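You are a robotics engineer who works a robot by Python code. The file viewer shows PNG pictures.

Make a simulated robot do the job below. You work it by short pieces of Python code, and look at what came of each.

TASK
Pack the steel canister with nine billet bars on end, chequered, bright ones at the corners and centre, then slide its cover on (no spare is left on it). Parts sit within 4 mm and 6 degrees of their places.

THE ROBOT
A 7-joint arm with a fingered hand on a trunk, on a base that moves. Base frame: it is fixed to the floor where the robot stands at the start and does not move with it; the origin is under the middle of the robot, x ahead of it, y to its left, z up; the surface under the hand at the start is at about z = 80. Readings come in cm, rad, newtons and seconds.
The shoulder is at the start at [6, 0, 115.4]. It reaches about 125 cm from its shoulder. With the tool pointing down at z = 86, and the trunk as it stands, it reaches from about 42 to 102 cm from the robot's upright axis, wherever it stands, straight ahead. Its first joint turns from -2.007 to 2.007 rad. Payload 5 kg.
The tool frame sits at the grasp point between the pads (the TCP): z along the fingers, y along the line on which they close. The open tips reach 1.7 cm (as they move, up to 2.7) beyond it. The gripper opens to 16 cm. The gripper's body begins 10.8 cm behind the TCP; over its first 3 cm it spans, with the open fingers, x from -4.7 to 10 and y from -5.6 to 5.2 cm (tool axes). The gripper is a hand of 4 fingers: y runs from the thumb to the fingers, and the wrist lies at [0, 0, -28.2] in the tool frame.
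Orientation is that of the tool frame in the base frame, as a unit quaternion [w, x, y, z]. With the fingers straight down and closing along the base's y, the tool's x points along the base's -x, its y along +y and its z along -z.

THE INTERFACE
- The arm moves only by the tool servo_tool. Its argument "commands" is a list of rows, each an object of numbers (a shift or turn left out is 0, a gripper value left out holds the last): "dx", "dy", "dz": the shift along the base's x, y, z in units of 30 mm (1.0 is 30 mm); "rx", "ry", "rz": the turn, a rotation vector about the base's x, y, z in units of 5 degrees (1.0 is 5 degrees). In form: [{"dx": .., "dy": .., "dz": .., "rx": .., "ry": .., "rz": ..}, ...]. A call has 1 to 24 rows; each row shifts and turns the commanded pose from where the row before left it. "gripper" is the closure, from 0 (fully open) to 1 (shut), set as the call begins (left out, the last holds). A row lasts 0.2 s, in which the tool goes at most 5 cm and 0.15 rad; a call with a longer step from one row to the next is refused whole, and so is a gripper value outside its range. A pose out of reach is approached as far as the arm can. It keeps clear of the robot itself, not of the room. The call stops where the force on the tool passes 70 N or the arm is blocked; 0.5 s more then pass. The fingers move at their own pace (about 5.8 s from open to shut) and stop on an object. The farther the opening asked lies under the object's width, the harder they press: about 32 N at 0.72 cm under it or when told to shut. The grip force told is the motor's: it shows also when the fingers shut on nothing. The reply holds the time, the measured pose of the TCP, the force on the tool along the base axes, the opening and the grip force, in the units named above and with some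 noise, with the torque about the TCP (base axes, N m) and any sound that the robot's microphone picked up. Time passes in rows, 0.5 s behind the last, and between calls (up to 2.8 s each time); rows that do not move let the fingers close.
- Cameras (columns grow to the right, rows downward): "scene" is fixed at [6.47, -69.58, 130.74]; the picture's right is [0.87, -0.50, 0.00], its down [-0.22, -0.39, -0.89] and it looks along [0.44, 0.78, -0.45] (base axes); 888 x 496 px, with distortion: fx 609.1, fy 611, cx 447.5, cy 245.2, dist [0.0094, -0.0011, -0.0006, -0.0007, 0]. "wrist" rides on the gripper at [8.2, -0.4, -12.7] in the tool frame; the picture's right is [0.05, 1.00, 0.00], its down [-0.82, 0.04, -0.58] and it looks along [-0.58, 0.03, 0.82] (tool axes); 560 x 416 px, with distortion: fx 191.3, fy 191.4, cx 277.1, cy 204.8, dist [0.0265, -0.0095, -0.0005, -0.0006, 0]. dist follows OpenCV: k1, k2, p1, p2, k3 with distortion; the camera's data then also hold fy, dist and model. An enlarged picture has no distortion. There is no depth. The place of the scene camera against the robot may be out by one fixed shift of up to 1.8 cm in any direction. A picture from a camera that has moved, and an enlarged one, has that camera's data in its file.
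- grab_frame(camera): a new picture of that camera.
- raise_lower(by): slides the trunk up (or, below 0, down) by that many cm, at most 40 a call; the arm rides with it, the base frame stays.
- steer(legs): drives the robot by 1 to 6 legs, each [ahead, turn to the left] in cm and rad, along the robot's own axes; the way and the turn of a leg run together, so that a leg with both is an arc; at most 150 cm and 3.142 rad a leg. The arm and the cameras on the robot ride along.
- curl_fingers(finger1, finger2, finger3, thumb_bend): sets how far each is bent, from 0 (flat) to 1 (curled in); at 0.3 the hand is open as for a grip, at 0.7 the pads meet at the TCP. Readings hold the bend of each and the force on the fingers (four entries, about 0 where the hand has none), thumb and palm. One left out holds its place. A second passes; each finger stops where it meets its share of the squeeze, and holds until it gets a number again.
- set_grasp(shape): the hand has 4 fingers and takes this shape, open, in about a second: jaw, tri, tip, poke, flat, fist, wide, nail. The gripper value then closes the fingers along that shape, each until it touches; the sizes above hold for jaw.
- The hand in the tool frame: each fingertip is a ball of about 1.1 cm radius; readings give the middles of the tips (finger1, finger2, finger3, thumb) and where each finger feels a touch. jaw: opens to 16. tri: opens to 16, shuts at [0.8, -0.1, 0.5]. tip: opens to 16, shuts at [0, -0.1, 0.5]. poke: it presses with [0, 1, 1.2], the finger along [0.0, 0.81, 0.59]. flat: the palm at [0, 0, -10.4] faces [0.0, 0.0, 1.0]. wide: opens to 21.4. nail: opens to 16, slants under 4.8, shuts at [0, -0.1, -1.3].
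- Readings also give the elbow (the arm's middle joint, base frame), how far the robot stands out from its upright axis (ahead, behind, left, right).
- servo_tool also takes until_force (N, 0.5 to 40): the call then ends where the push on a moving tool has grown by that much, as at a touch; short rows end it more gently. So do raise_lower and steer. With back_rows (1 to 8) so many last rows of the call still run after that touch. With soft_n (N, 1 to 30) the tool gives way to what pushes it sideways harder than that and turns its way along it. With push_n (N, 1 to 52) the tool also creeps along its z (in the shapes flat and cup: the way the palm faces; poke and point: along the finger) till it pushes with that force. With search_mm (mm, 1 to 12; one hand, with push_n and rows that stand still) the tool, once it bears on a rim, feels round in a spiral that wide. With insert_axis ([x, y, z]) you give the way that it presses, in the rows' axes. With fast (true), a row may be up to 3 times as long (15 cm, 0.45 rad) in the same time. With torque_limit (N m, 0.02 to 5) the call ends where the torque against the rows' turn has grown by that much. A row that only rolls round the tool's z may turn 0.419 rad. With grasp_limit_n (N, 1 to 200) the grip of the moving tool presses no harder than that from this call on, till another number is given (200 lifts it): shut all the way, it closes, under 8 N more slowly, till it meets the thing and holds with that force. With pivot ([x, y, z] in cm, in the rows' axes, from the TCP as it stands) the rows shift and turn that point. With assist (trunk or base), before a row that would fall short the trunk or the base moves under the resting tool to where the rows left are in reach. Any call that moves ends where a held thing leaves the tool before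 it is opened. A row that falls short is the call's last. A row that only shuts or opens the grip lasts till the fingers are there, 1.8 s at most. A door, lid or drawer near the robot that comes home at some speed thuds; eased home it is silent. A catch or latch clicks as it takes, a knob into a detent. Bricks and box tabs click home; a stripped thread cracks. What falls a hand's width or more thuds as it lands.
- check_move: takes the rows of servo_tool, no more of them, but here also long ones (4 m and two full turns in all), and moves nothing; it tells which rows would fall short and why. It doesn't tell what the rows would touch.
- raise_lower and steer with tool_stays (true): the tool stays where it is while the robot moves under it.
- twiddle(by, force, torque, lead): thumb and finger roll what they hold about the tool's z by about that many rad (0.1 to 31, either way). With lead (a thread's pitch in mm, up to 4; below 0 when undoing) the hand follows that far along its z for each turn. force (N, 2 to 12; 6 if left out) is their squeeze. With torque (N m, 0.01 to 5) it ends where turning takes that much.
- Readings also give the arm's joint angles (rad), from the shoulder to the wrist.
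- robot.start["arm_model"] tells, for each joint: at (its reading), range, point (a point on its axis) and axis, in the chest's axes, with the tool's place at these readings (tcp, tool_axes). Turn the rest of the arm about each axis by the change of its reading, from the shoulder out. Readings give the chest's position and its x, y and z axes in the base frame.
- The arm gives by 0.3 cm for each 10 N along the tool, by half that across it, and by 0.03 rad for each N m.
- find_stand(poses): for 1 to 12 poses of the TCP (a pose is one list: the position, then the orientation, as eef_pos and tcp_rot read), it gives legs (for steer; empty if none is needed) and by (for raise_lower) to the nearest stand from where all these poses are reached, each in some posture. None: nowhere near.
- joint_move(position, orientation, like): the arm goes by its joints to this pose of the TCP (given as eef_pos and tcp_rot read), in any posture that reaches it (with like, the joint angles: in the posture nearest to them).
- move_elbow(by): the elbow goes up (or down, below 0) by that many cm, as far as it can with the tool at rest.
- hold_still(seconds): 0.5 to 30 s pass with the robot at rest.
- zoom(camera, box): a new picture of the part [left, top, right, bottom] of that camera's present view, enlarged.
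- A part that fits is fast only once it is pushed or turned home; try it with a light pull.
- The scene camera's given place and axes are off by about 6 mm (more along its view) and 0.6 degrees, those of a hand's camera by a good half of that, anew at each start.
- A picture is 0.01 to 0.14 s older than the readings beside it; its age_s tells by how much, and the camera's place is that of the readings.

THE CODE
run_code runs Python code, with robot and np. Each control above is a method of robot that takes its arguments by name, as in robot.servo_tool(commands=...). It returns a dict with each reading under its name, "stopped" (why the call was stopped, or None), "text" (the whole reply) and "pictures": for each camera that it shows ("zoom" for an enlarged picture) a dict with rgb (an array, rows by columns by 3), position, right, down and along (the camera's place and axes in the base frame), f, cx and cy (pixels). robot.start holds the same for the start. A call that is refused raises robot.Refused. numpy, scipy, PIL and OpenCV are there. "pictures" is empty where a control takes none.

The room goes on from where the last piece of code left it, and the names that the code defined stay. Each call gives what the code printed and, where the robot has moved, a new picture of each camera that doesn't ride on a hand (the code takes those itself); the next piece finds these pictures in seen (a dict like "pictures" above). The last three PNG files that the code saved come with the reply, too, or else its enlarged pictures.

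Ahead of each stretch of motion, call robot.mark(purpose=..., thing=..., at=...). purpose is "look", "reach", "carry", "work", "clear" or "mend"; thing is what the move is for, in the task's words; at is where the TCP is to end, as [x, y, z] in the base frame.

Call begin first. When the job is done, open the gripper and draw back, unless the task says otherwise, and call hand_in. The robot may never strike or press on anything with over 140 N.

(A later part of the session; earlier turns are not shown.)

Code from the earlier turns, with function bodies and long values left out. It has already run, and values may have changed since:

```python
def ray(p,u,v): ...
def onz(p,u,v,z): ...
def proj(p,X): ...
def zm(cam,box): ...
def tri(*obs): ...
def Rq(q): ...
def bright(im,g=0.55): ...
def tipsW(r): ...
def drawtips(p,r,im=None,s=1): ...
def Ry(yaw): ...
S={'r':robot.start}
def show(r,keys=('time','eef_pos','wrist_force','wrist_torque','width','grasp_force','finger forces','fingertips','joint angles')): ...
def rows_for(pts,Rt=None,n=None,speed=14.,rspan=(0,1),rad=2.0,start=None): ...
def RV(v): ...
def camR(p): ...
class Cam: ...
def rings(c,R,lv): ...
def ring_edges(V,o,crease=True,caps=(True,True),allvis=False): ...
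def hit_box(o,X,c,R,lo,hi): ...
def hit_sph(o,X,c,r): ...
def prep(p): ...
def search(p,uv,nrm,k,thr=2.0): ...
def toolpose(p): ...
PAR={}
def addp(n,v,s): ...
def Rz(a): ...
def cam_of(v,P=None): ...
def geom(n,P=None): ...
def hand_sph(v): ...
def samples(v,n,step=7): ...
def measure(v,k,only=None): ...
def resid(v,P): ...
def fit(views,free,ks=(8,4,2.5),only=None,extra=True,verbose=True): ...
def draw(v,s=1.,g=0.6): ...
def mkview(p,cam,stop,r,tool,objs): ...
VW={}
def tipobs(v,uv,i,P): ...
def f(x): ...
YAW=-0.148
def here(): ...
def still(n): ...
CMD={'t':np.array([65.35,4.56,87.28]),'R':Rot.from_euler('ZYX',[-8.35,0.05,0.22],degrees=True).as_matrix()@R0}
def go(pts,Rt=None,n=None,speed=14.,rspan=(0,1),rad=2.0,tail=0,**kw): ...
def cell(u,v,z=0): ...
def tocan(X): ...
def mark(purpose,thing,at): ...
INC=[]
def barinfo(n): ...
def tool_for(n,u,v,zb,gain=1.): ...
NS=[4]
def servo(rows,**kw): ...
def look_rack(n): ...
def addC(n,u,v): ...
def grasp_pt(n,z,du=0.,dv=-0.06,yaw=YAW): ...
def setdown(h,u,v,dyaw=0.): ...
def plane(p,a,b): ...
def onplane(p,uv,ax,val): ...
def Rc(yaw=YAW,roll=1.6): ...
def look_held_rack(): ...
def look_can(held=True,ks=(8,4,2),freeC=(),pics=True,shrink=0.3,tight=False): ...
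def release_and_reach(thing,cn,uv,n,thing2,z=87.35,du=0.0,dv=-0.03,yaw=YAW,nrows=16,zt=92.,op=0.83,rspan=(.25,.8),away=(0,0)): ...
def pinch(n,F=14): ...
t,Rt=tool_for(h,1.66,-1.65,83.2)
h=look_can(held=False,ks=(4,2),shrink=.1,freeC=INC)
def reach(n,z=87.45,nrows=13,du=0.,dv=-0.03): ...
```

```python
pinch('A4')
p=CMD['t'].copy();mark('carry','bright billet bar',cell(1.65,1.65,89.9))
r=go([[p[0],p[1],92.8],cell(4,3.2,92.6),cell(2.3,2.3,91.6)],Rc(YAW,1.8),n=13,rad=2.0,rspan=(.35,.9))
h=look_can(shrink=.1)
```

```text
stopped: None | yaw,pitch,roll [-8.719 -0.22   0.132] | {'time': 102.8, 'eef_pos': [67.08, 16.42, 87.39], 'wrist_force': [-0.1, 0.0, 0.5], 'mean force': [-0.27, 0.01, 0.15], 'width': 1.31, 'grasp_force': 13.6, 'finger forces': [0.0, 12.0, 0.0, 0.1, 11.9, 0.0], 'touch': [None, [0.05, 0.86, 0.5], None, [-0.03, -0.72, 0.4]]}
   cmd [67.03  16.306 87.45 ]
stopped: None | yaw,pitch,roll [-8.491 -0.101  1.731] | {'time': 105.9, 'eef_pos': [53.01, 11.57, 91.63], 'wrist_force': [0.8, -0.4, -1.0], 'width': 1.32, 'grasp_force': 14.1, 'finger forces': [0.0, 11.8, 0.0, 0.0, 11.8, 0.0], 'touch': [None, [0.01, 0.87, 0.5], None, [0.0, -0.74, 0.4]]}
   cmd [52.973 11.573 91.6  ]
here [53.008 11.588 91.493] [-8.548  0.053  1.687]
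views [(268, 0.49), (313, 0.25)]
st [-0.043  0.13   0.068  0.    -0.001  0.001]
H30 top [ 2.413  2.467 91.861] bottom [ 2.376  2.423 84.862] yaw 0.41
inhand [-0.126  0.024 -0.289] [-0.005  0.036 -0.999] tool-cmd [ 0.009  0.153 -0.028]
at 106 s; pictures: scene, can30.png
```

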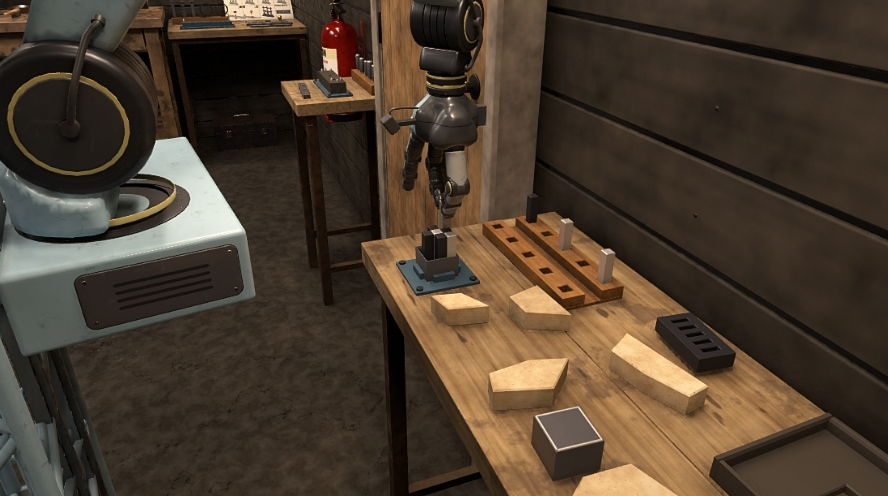

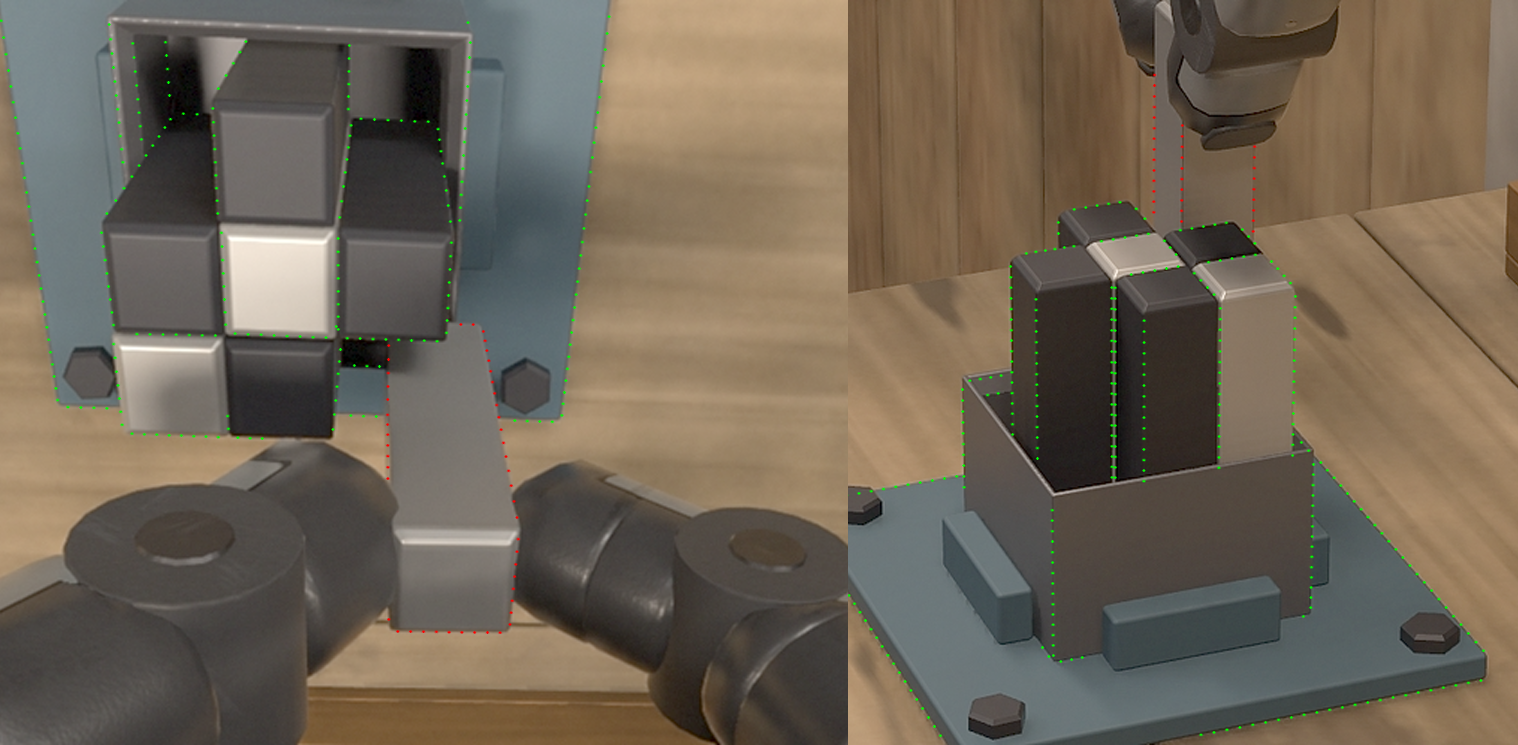

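```python
t,Rt=tool_for(h,1.66,1.64,83.25,gain=.7)
r=go([t+[0,0,1.3],t],Rt,n=10,rad=.2,rspan=(0,.4),until_force=3)
h=look_can(tight=True,shrink=.1,freeC=['Cl','Cf'])
```

```text
stopped: None | yaw,pitch,roll [-8.95  -0.182  2.083] | {'time': 108.1, 'eef_pos': [52.22, 10.86, 90.03], 'wrist_force': [-0.5, 0.2, -1.1], 'width': 1.32, 'grasp_force': 14.4, 'finger forces': [0.0, 11.9, 0.0, 0.0, 11.7, 0.0], 'touch': [None, [0.0, 0.89, 0.53], None, [-0.08, -0.66, 0.41]]}
   cmd [52.121 10.878 89.987]
here [52.155 10.995 90.02 ] [-9.02  -0.155  2.11 ]
views [(269, 0.37), (305, 0.43)]
st [-0.033  0.032 -0.08  -0.002  0.001 -0.001]
H31 top [ 1.643  1.619 90.226] bottom [ 1.663  1.657 83.226] yaw -0.36
inhand [-0.11   0.021 -0.291] [ 0.001  0.03  -1.   ] tool-cmd [-0.008  0.124 -0.053]
Cl top [ 0.025  1.65  87.847] bottom [ 0.021  1.65  80.847] yaw -0.32
Cf top [ 1.66   0.027 87.853] bottom [ 1.66   0.027 80.853] yaw -0.15
at 108 s; pictures: scene, can31.png
```

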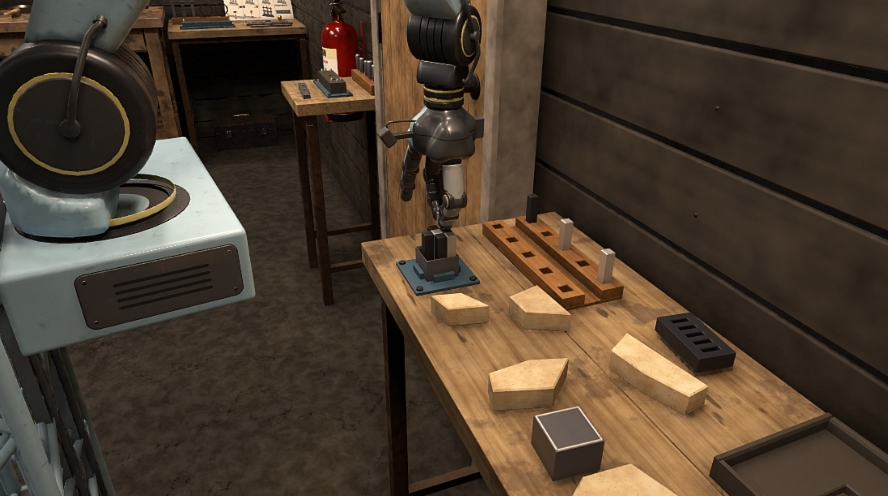

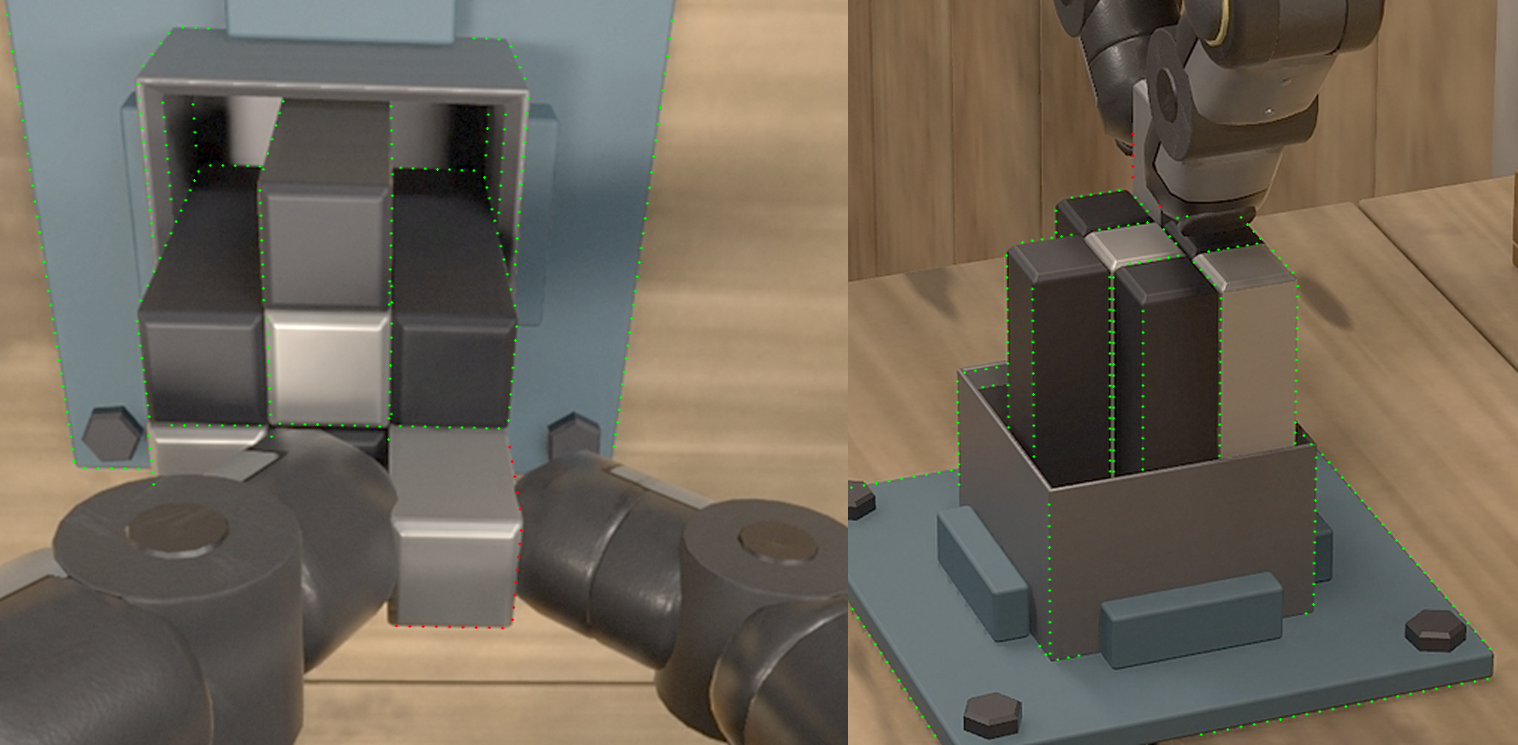

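```python
mark('clear','bright billet bar',CMD['t']+[0,0,2.])
r=servo(still(1),gripper=0.83)
addC('Cfl',1.66,1.66)
h=look_can(held=False,ks=(4,2),shrink=.1,freeC=INC)
```

```text
stopped: None | yaw,pitch,roll [-8.95  -0.182  2.083] | {'time': 109.6, 'eef_pos': [52.23, 10.86, 90.02], 'wrist_force': [-0.1, 0.6, 0.8], 'mean force': [-0.15, -0.05, -0.35], 'width': 2.83, 'grasp_force': 0.1, 'finger forces': [0.0, 0.1, 0.0, 0.0, 0.0, 0.0]}
   cmd [52.121 10.878 89.987]
here [52.16  11.005 90.003] [-8.994 -0.178  2.095]
views [(248, 0.25), (299, 0.25)]
st [-0.047 -0.014 -0.077  0.     0.    -0.   ]
Cf top [ 1.69  -0.042 87.859] bottom [ 1.69  -0.042 80.859] yaw 0.53
Cc top [ 0.01  -0.004 87.854] bottom [ 0.01  -0.004 80.854] yaw -0.01
Cn top [-1.586 -0.025 87.855] bottom [-1.583 -0.025 80.855] yaw -0.3
Cl top [ 0.014  1.632 87.851] bottom [ 0.014  1.633 80.851] yaw -0.46
Cr top [ 0.063 -1.62  87.852] bottom [ 0.059 -1.622 80.852] yaw -0.23
Cfr top [ 1.657 -1.657 87.856] bottom [ 1.657 -1.657 80.856] yaw 0.6
Cfl top [ 1.628  1.63  87.857] bottom [ 1.628  1.629 80.857] yaw -0.98
at 110 s; pictures: scene, can32.png
```

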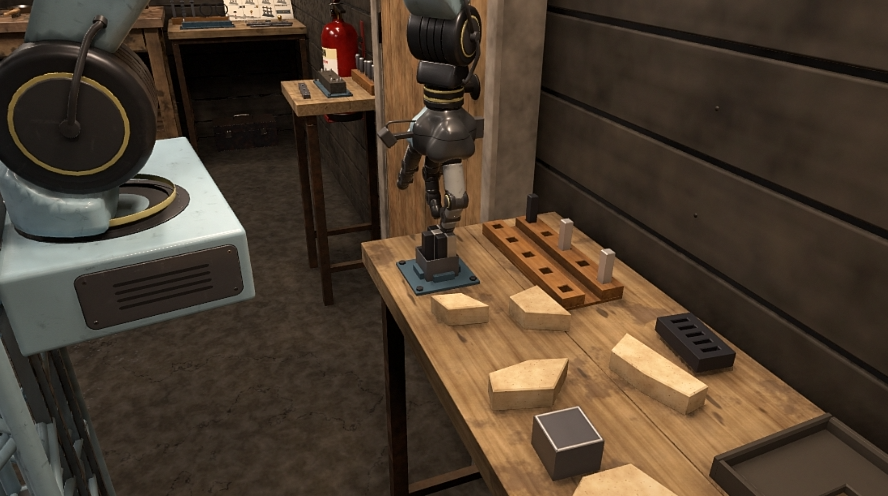

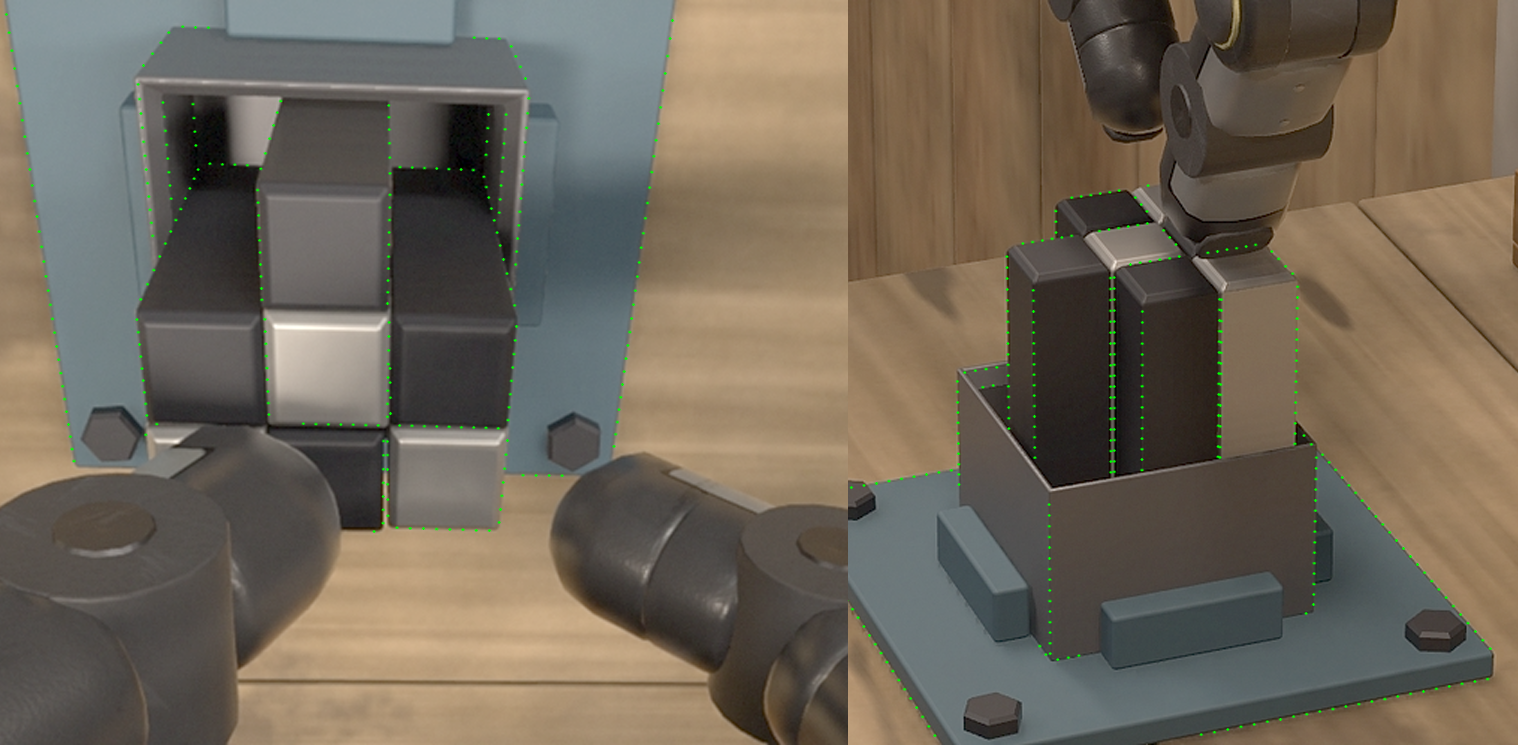

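```python
reach('B2',nrows=14)
tb=S['inhand'][0];assert abs(tb[0])<.25 and abs(tb[1])<.25 and -.5<tb[2]<-.08,tb
pinch('B2')
p=CMD['t'].copy();mark('carry','bright billet bar',cell(-1.65,1.65,89.9))
r=go([[p[0],p[1],96.],cell(-2.5,2.5,96.2),cell(-2.3,2.2,91.6)],Rc(YAW,1.6),n=19,rad=2.0,rspan=(.3,.8))
h=look_can(shrink=.1)
```

```text
stopped: None | yaw,pitch,roll [-8.604 -0.123 -0.106] | {'time': 112.8, 'eef_pos': [72.21, 3.45, 87.44], 'wrist_force': [-0.3, -0.3, 0.3], 'width': 2.83, 'grasp_force': 0.0, 'finger forces': [0.1, 0.1, 0.1, 0.0, 0.1, 0.0]}
   cmd [72.244  3.364 87.45 ]
here [72.157  3.392 87.346] [-8.531  0.028 -0.021]
views [(48, 0.6)]
st [ 0.066  0.038 -0.052  0.    -0.     0.   ] bar in tool [-0.029 -0.032 -0.215]
stopped: None | yaw,pitch,roll [-8.49  -0.123 -0.106] | {'time': 114.5, 'eef_pos': [72.22, 3.44, 87.42], 'wrist_force': [0.3, 0.2, 0.6], 'mean force': [-0.13, 0.01, 0.0], 'width': 1.42, 'grasp_force': 14.4, 'finger forces': [0.0, 11.1, 0.0, 0.1, 10.8, 0.0], 'touch': [None, [0.05, 0.76, 0.49], None, [0.01, -0.84, 0.22]]}
   cmd [72.244  3.364 87.45 ]
stopped: None | yaw,pitch,roll [-8.718  0.025  1.837] | {'time': 118.7, 'eef_pos': [48.42, 12.19, 91.58], 'wrist_force': [0.0, 0.5, -0.7], 'width': 1.41, 'grasp_force': 13.5, 'finger forces': [0.1, 10.9, 0.0, 0.0, 10.9, 0.0], 'touch': [None, [0.02, 0.75, 0.51], None, [0.01, -0.84, 0.34]]}
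   cmd [48.407 12.143 91.6  ]
here [48.36  12.079 91.372] [-8.698  0.136  1.736]
views [(219, 0.25), (360, 0.25)]
st [-0.007  0.086  0.057  0.     0.    -0.001]
H34 top [-2.391  2.122 91.725] bottom [-2.418  2.234 84.726] yaw -0.4
inhand [ 0.032 -0.083 -0.301] [-0.001  0.015 -1.   ] tool-cmd [-0.057  0.022 -0.174]
at 119 s; pictures: scene, rack33.png, can34.png
```

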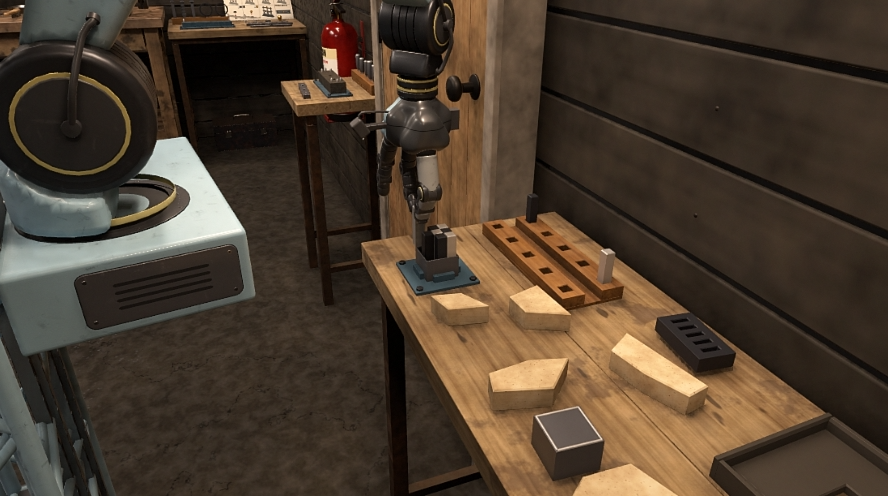

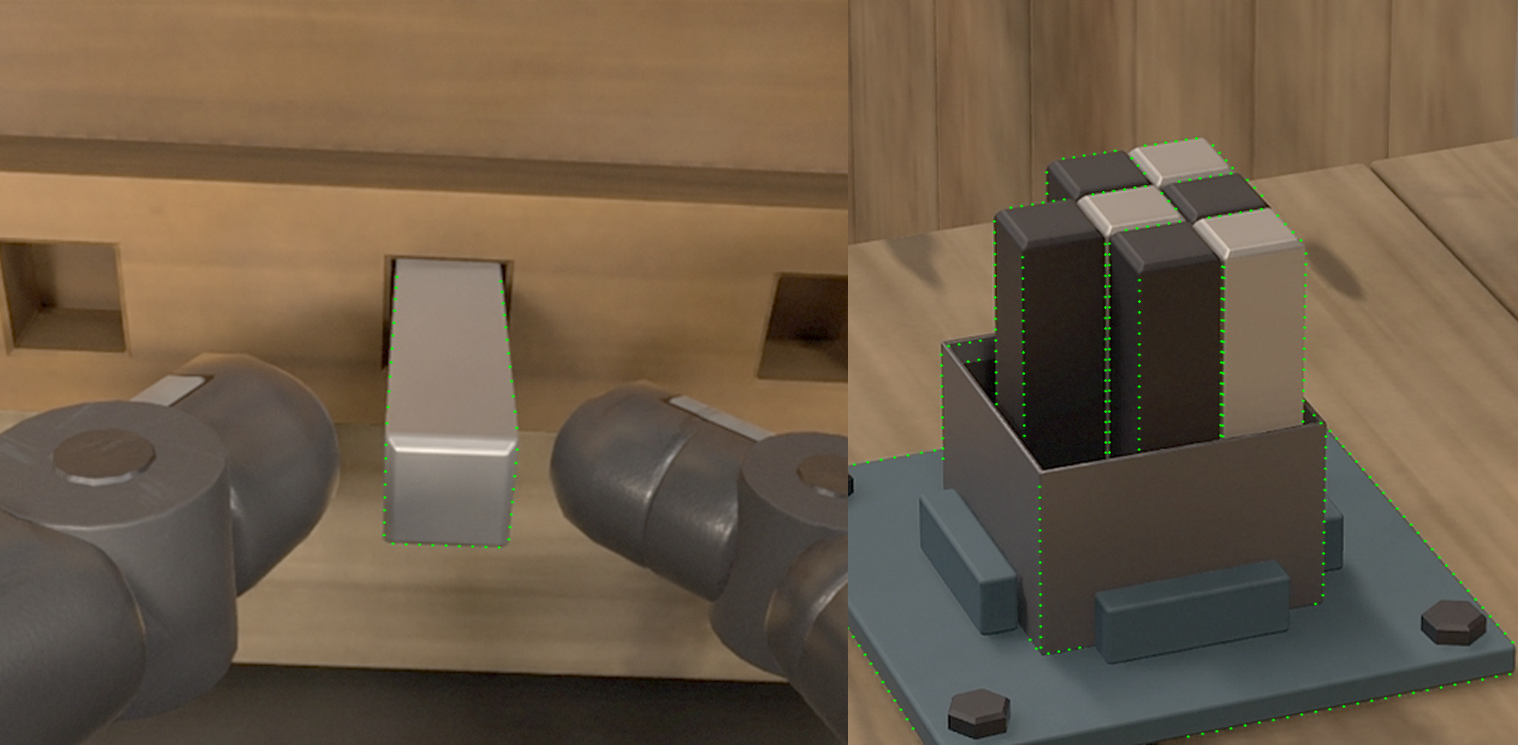

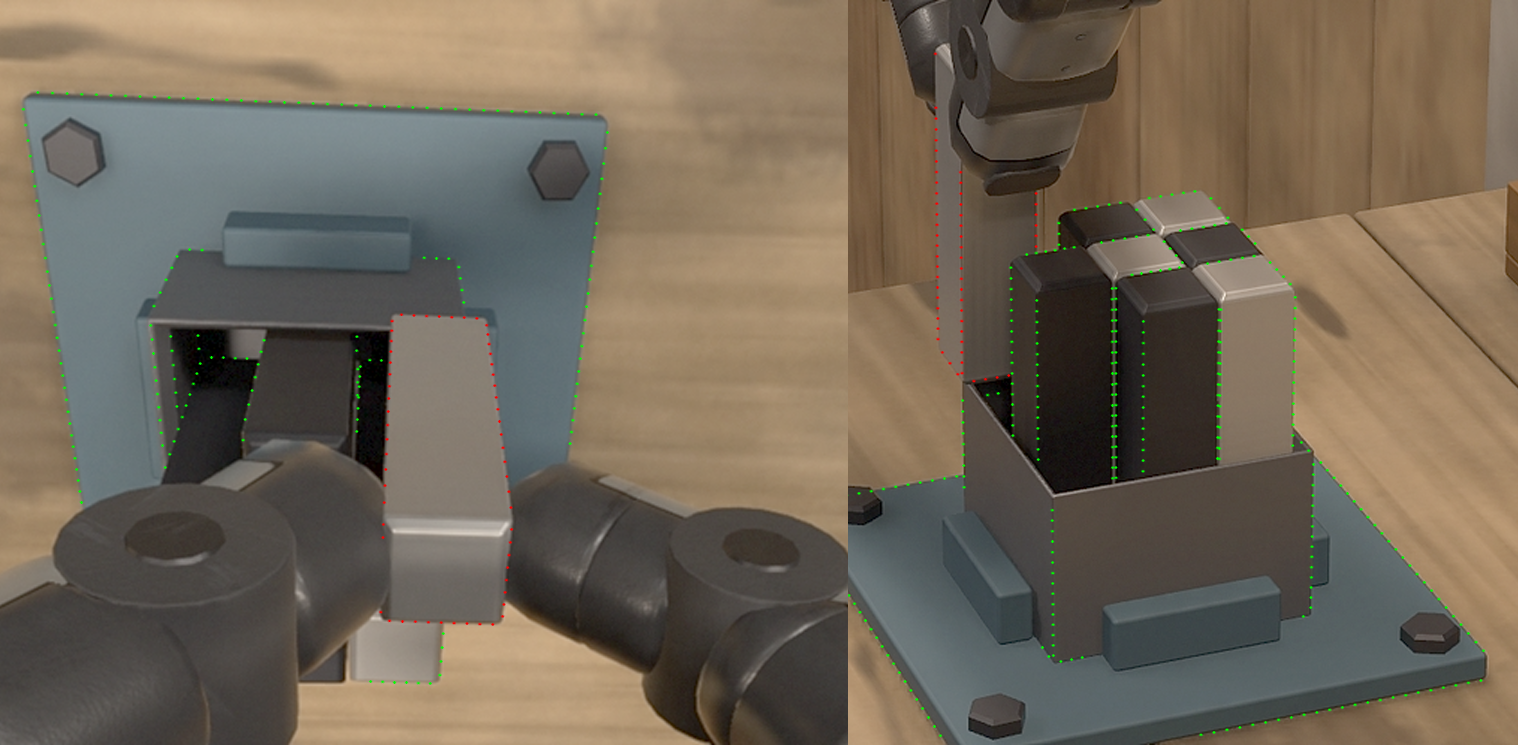

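```python
t,Rt=tool_for(h,-1.65,1.66,83.25,gain=.8)
r=go([t+[0,0,1.25],t],Rt,n=10,rad=.2,rspan=(0,.4),until_force=3)
h=look_can(tight=True,shrink=.1,freeC=['Cl','Cn'])
```

```text
stopped: None | yaw,pitch,roll [-8.034 -0.148  1.16 ] | {'time': 121.1, 'eef_pos': [49.03, 11.62, 89.96], 'wrist_force': [-0.2, 0.0, -2.2], 'width': 1.44, 'grasp_force': 14.2, 'finger forces': [0.0, 10.8, 0.0, 0.0, 10.9, 0.0], 'touch': [None, [-0.07, 0.81, 0.48], None, [0.03, -0.81, 0.36]]}
   cmd [49.075 11.554 90.124]
here [49.141 11.648 89.809] [-8.005 -0.12   1.084]
views [(232, 0.49), (330, 0.25)]
st [-0.091 -0.012  0.101  0.001 -0.    -0.001]
H35 top [-1.63   1.702 90.256] bottom [-1.636  1.672 83.256] yaw 0.3
inhand [ 0.041 -0.082 -0.346] [-0.003  0.024 -1.   ] tool-cmd [-0.023  0.081 -0.213]
Cl top [ 0.02   1.7   87.859] bottom [ 0.02   1.7   80.859] yaw 0.0
Cn top [-1.617  0.036 87.857] bottom [-1.615  0.038 80.857] yaw 2.49
at 121 s; pictures: scene, can35.png
```

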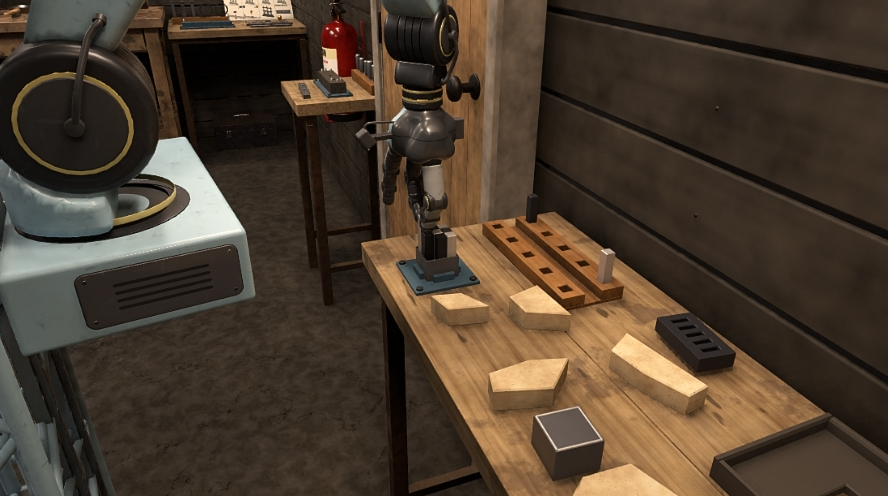

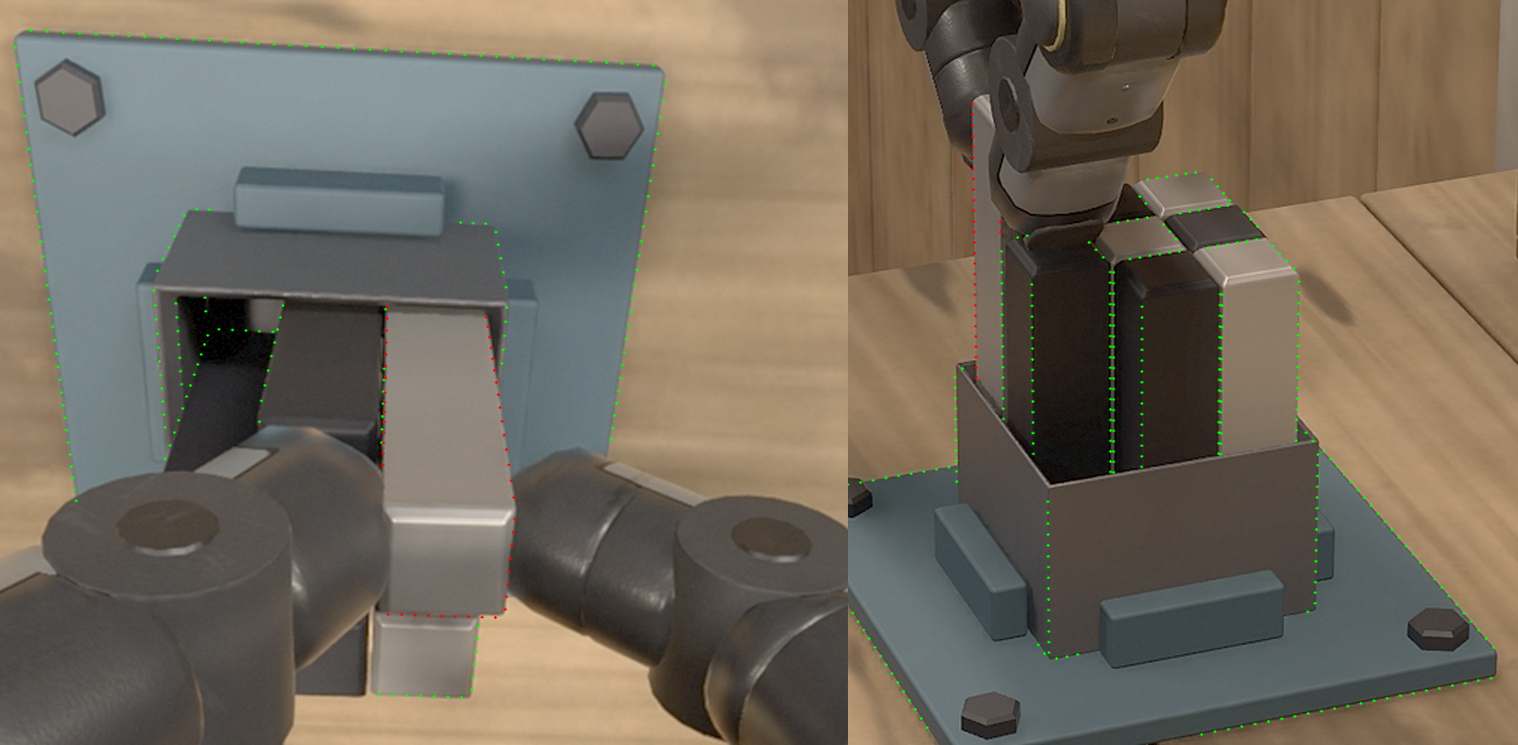

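```python
mark('clear','bright billet bar',CMD['t']+[0,0,2.])
r=servo(still(1),gripper=0.83)
addC('Cnl',-1.64,1.66)
h=look_can(held=False,ks=(4,2),shrink=.1,freeC=INC)
```

```text
stopped: None | yaw,pitch,roll [-8.035 -0.255  1.282] | {'time': 122.6, 'eef_pos': [49.05, 11.64, 89.97], 'wrist_force': [0.8, -0.2, 0.2], 'mean force': [0.37, -0.05, -0.53], 'width': 2.62, 'grasp_force': 0.1, 'finger forces': [0.0, 0.1, 0.1, 0.0, 0.0, 0.1]}
   cmd [49.075 11.554 90.124]
here [49.157 11.661 89.813] [-8.027 -0.146  1.118]
views [(231, 0.29), (286, 0.23)]
st [-0.08  -0.003  0.118  0.001 -0.001 -0.002]
Cf top [ 1.7   -0.031 87.856] bottom [ 1.7   -0.031 80.856] yaw 0.5
Cc top [ 0.04   0.018 87.859] bottom [ 0.039  0.019 80.859] yaw -0.5
Cn top [-1.628  0.056 87.859] bottom [-1.627  0.056 80.859] yaw 3.06
Cl top [ 0.02   1.654 87.859] bottom [ 0.02   1.654 80.859] yaw -0.4
Cr top [ 0.081 -1.598 87.852] bottom [ 0.079 -1.597 80.852] yaw -0.23
Cfr top [ 1.677 -1.64  87.86 ] bottom [ 1.676 -1.639 80.86 ] yaw -0.17
Cfl top [ 1.655  1.645 87.856] bottom [ 1.654  1.645 80.856] yaw -0.88
Cnl top [-1.637  1.683 87.858] bottom [-1.636  1.681 80.858] yaw 0.07
at 123 s; pictures: scene, can36.png
```

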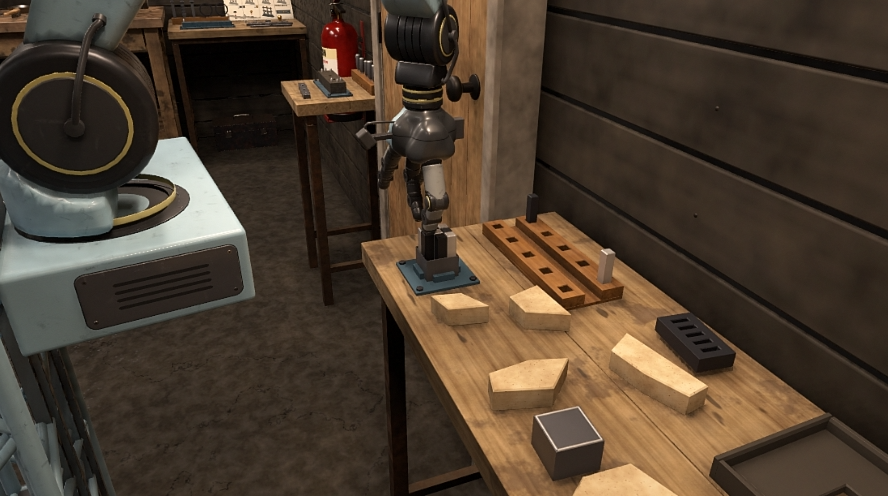

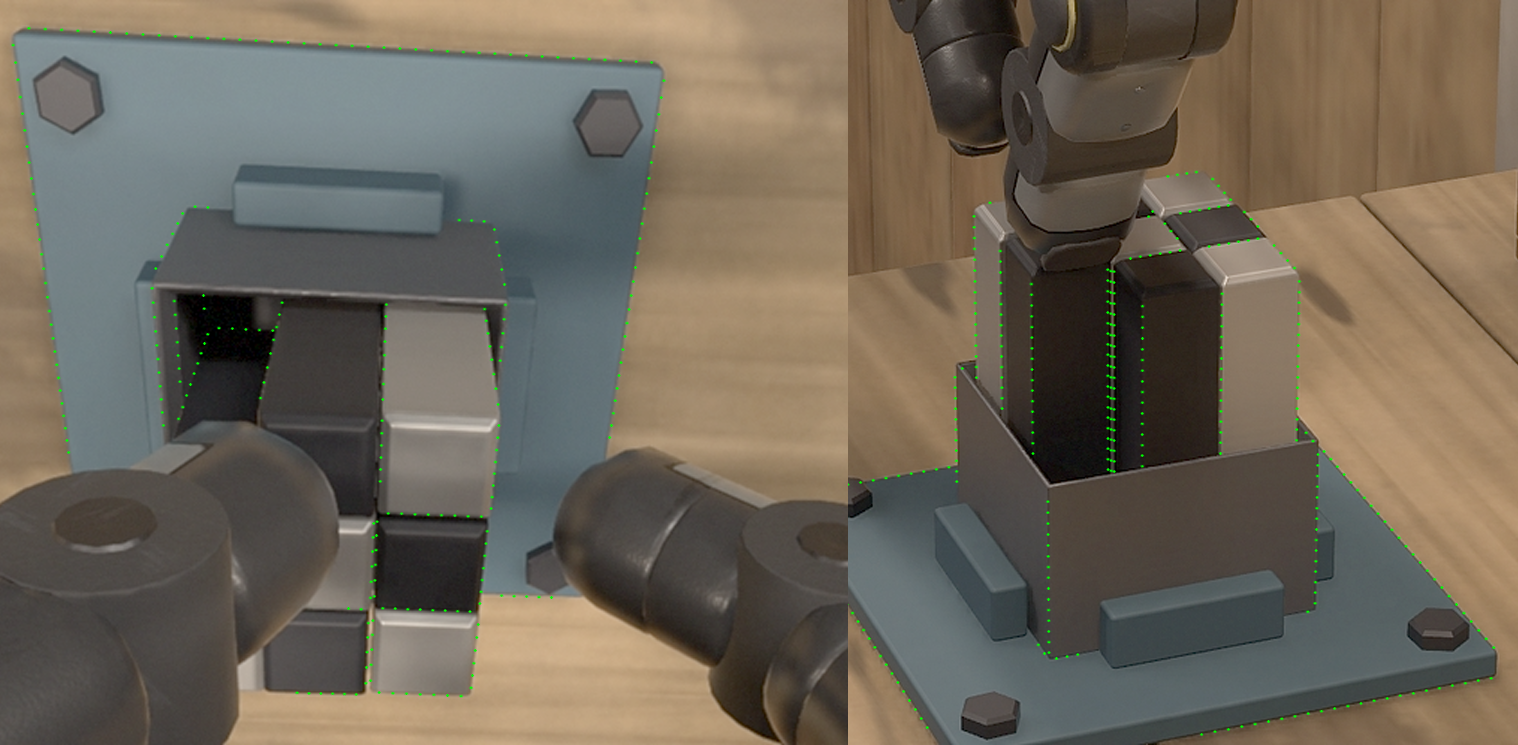

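```python
reach('B0',nrows=17,z=87.4)
fit([VW['s%d'%NS[0]]],INC,ks=(3,2),extra=False)
for n in INC: barinfo(n)
tb=S['inhand'][0];assert abs(tb[0])<.25 and abs(tb[1])<.25 and -.5<tb[2]<-.08,tb
pinch('B0')
p=CMD['t'].copy();mark('carry','bright billet bar',cell(-1.65,-1.65,89.9))
r=go([[p[0],p[1],93.2],cell(-2.5,-4.8,92.8),cell(-2.3,-2.3,91.7)],Rc(YAW,1.6),n=18,rad=2.0,rspan=(.3,.8))
h=look_can(shrink=.1,freeC=['Cn','Cr'])
```

```text
stopped: None | yaw,pitch,roll [-8.604 -0.22   0.131] | {'time': 126.4, 'eef_pos': [70.64, -8.55, 87.46], 'wrist_force': [-1.2, 0.9, -0.9], 'width': 2.58, 'grasp_force': 0.1, 'finger forces': [0.1, 0.0, 0.1, 0.0, 0.0, 0.0]}
   cmd [70.518 -8.55  87.4  ]
here [70.406 -8.554 87.213] [-8.642 -0.073  0.22 ]
views [(49, 0.41)]
st [ 0.139 -0.044  0.036 -0.    -0.001  0.   ] bar in tool [ 0.033  0.074 -0.263]
views [(366, 0.21)]
Cf top [ 1.687 -0.032 87.858] bottom [ 1.687 -0.032 80.858] yaw 0.17
Cc top [ 0.03   0.01  87.859] bottom [ 0.028  0.01  80.859] yaw -0.16
Cn top [-1.641 -0.004 87.859] bottom [-1.638 -0.005 80.859] yaw 2.71
Cl top [ 0.02   1.639 87.858] bottom [ 0.02   1.639 80.858] yaw -0.2
Cr top [ 0.087 -1.622 87.859] bottom [ 0.086 -1.621 80.859] yaw 2.01
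Cfr top [ 1.667 -1.645 87.859] bottom [ 1.666 -1.644 80.859] yaw 0.77
Cfl top [ 1.625  1.627 87.858] bottom [ 1.625  1.627 80.858] yaw -0.35
Cnl top [-1.651  1.648 87.858] bottom [-1.65   1.647 80.858] yaw -0.26
stopped: None | yaw,pitch,roll [-8.604 -0.22   0.131] | {'time': 127.9, 'eef_pos': [70.65, -8.52, 87.43], 'wrist_force': [-0.7, 0.6, -0.1], 'mean force': [0.07, 0.21, 0.05], 'width': 1.01, 'grasp_force': 13.6, 'finger forces': [0.1, 13.3, 0.0, 0.1, 13.2, 0.0], 'touch': [None, [0.03, 0.84, 0.6], None, [0.02, -0.68, 0.39]]}
   cmd [70.518 -8.55  87.4  ]
stopped: None | yaw,pitch,roll [-8.717  0.105  1.371] | {'time': 132.0, 'eef_pos': [47.83, 7.55, 91.7], 'wrist_force': [0.3, 1.2, -1.5], 'width': 1.0, 'grasp_force': 13.7, 'finger forces': [0.1, 13.0, 0.0, 0.1, 13.1, 0.0], 'touch': [None, [0.01, 0.93, 0.58], None, [0.03, -0.69, 0.43]]}
   cmd [47.753  7.691 91.7  ]
here [47.855  7.725 91.574] [-8.589  0.158  1.414]
views [(215, 0.27), (308, 0.25)]
st [-0.037 -0.107 -0.034  0.001  0.    -0.001]
H38 top [-2.304 -2.337 91.829] bottom [-2.345 -2.328 84.83 ] yaw 0.98
inhand [ 0.075  0.024 -0.292] [-0.002  0.024 -1.   ] tool-cmd [ 0.061 -0.063 -0.163]
Cn top [-1.728 -0.093 87.858] bottom [-1.728 -0.093 80.858] yaw -1.96
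Cr top [ 0.117 -1.616 87.86 ] bottom [ 0.117 -1.616 80.86 ] yaw -2.3
at 132 s; pictures: scene, rack37.png, can38.png
```

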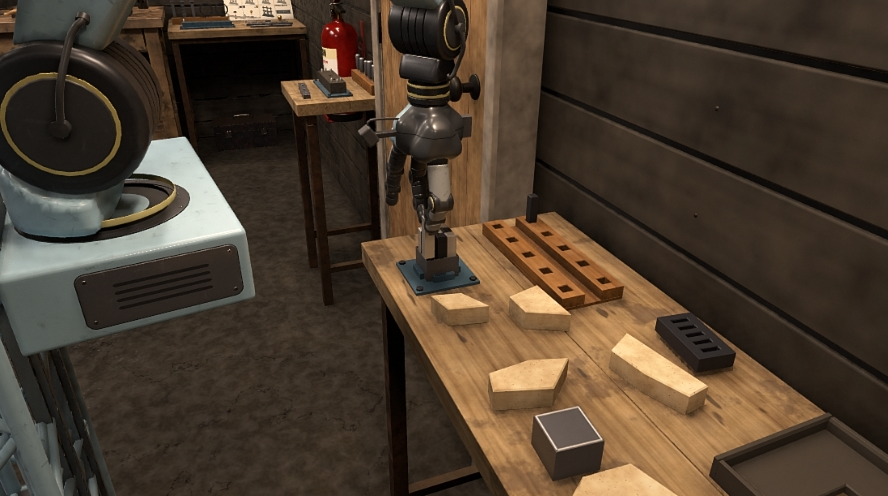

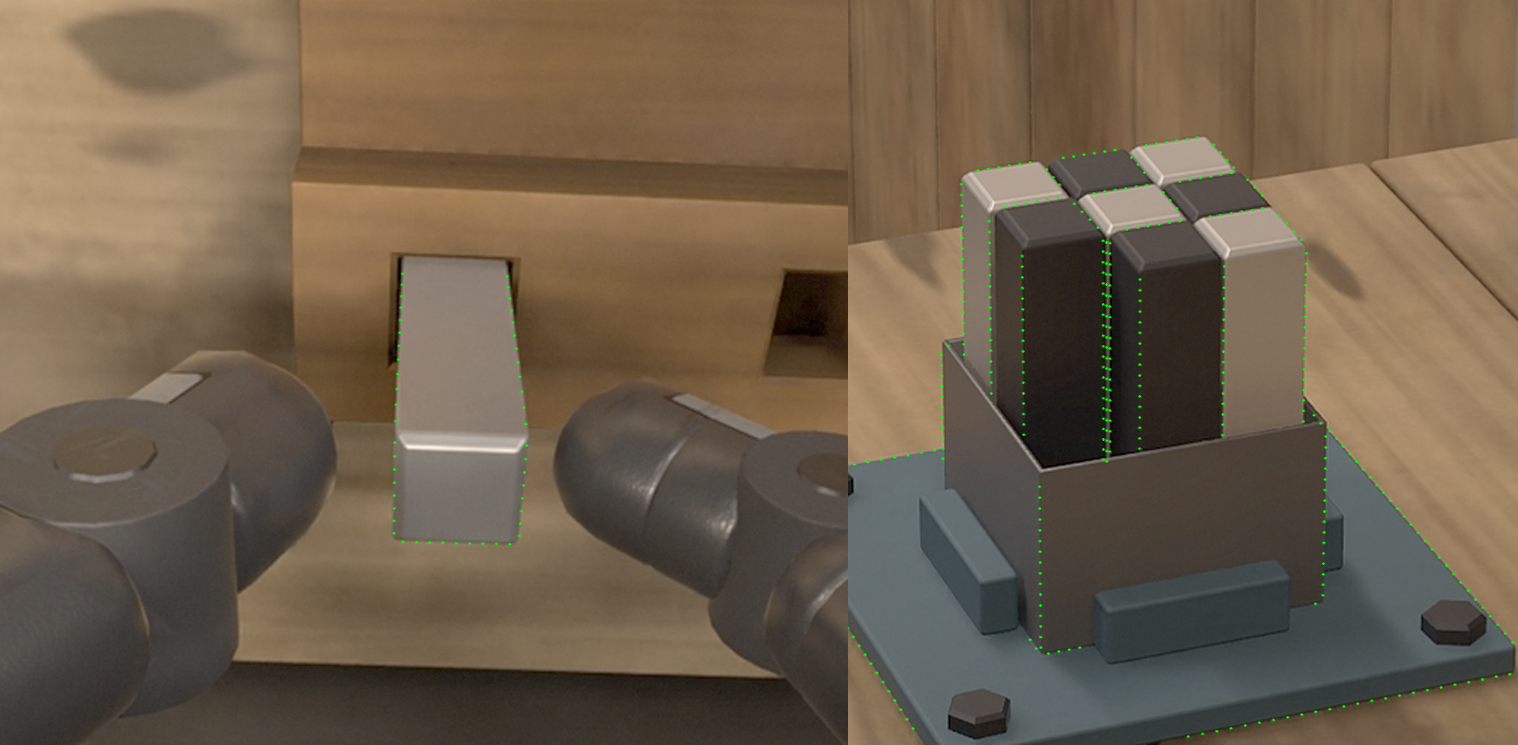

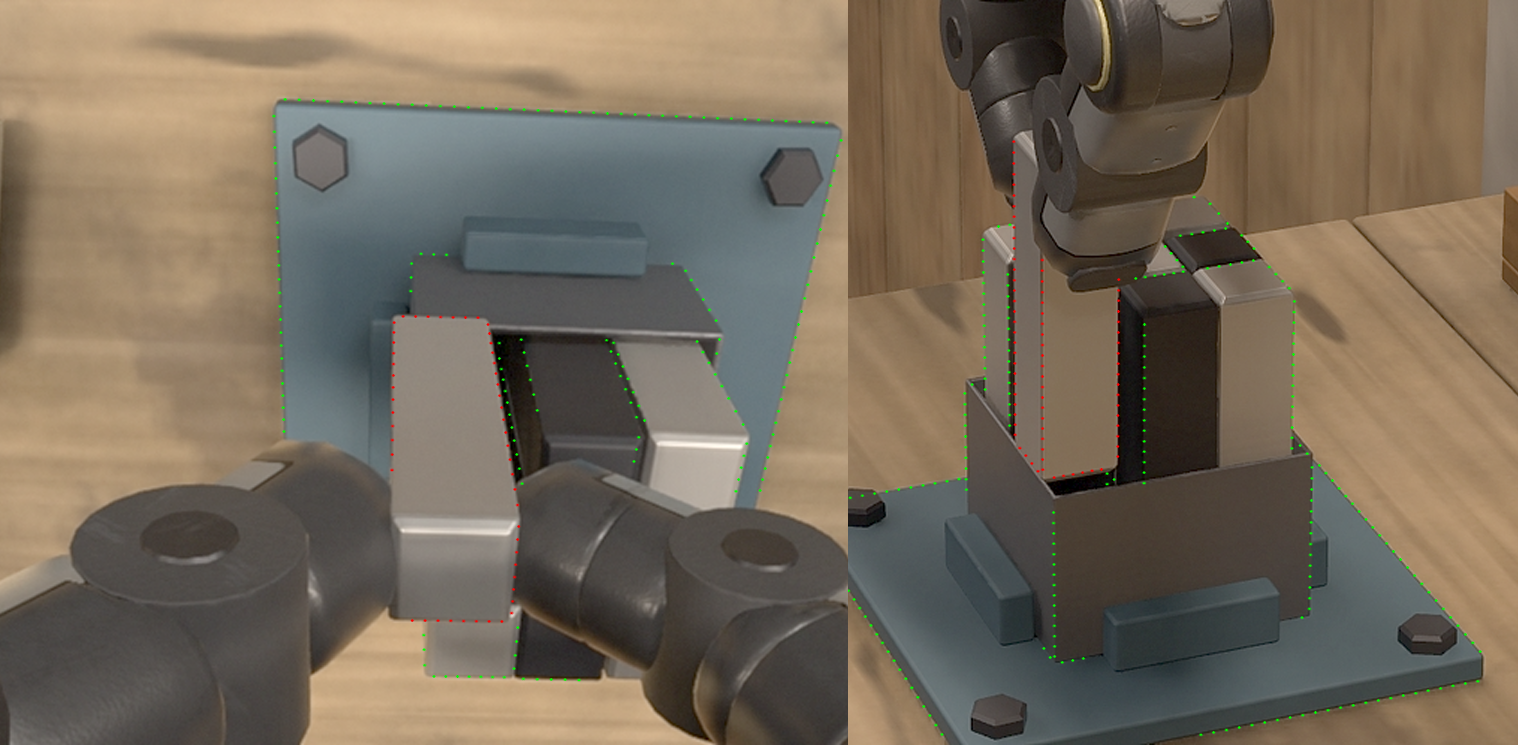

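```python
for n,uv in [('Cn',(-1.585,0.0)),('Cr',(0.065,-1.6))]: PAR[n][:2]=cell(*uv)[:2];PAR[n][3]=PAR['can'][2]
t,Rt=tool_for(h,-1.62,-1.66,83.15,gain=.8)
r=go([t+[0,0,1.35],t],Rt,n=10,rad=.2,rspan=(0,.4),until_force=3)
h=look_can(tight=True,shrink=.1)
```

```text
stopped: None | yaw,pitch,roll [-9.183 -0.557  1.654] | {'time': 134.3, 'eef_pos': [48.61, 8.28, 89.93], 'wrist_force': [1.4, 0.7, -1.5], 'width': 1.0, 'grasp_force': 13.7, 'finger forces': [0.1, 13.0, 0.0, 0.0, 13.0, 0.0], 'touch': [None, [0.03, 0.89, 0.64], None, [0.03, -0.67, 0.42]]}
   cmd [48.537  8.258 90.021]
here [48.482  8.236 89.947] [-9.044 -0.519  1.734]
views [(225, 0.43), (313, 0.35)]
st [-0.013 -0.024 -0.066  0.003  0.    -0.   ]
H39 top [-1.78  -1.644 90.241] bottom [-1.689 -1.612 83.242] yaw -0.18
inhand [ 0.099  0.017 -0.365] [ 0.005  0.028 -1.   ] tool-cmd [-0.074 -0.015 -0.144]
at 134 s; pictures: scene, can39.png
```

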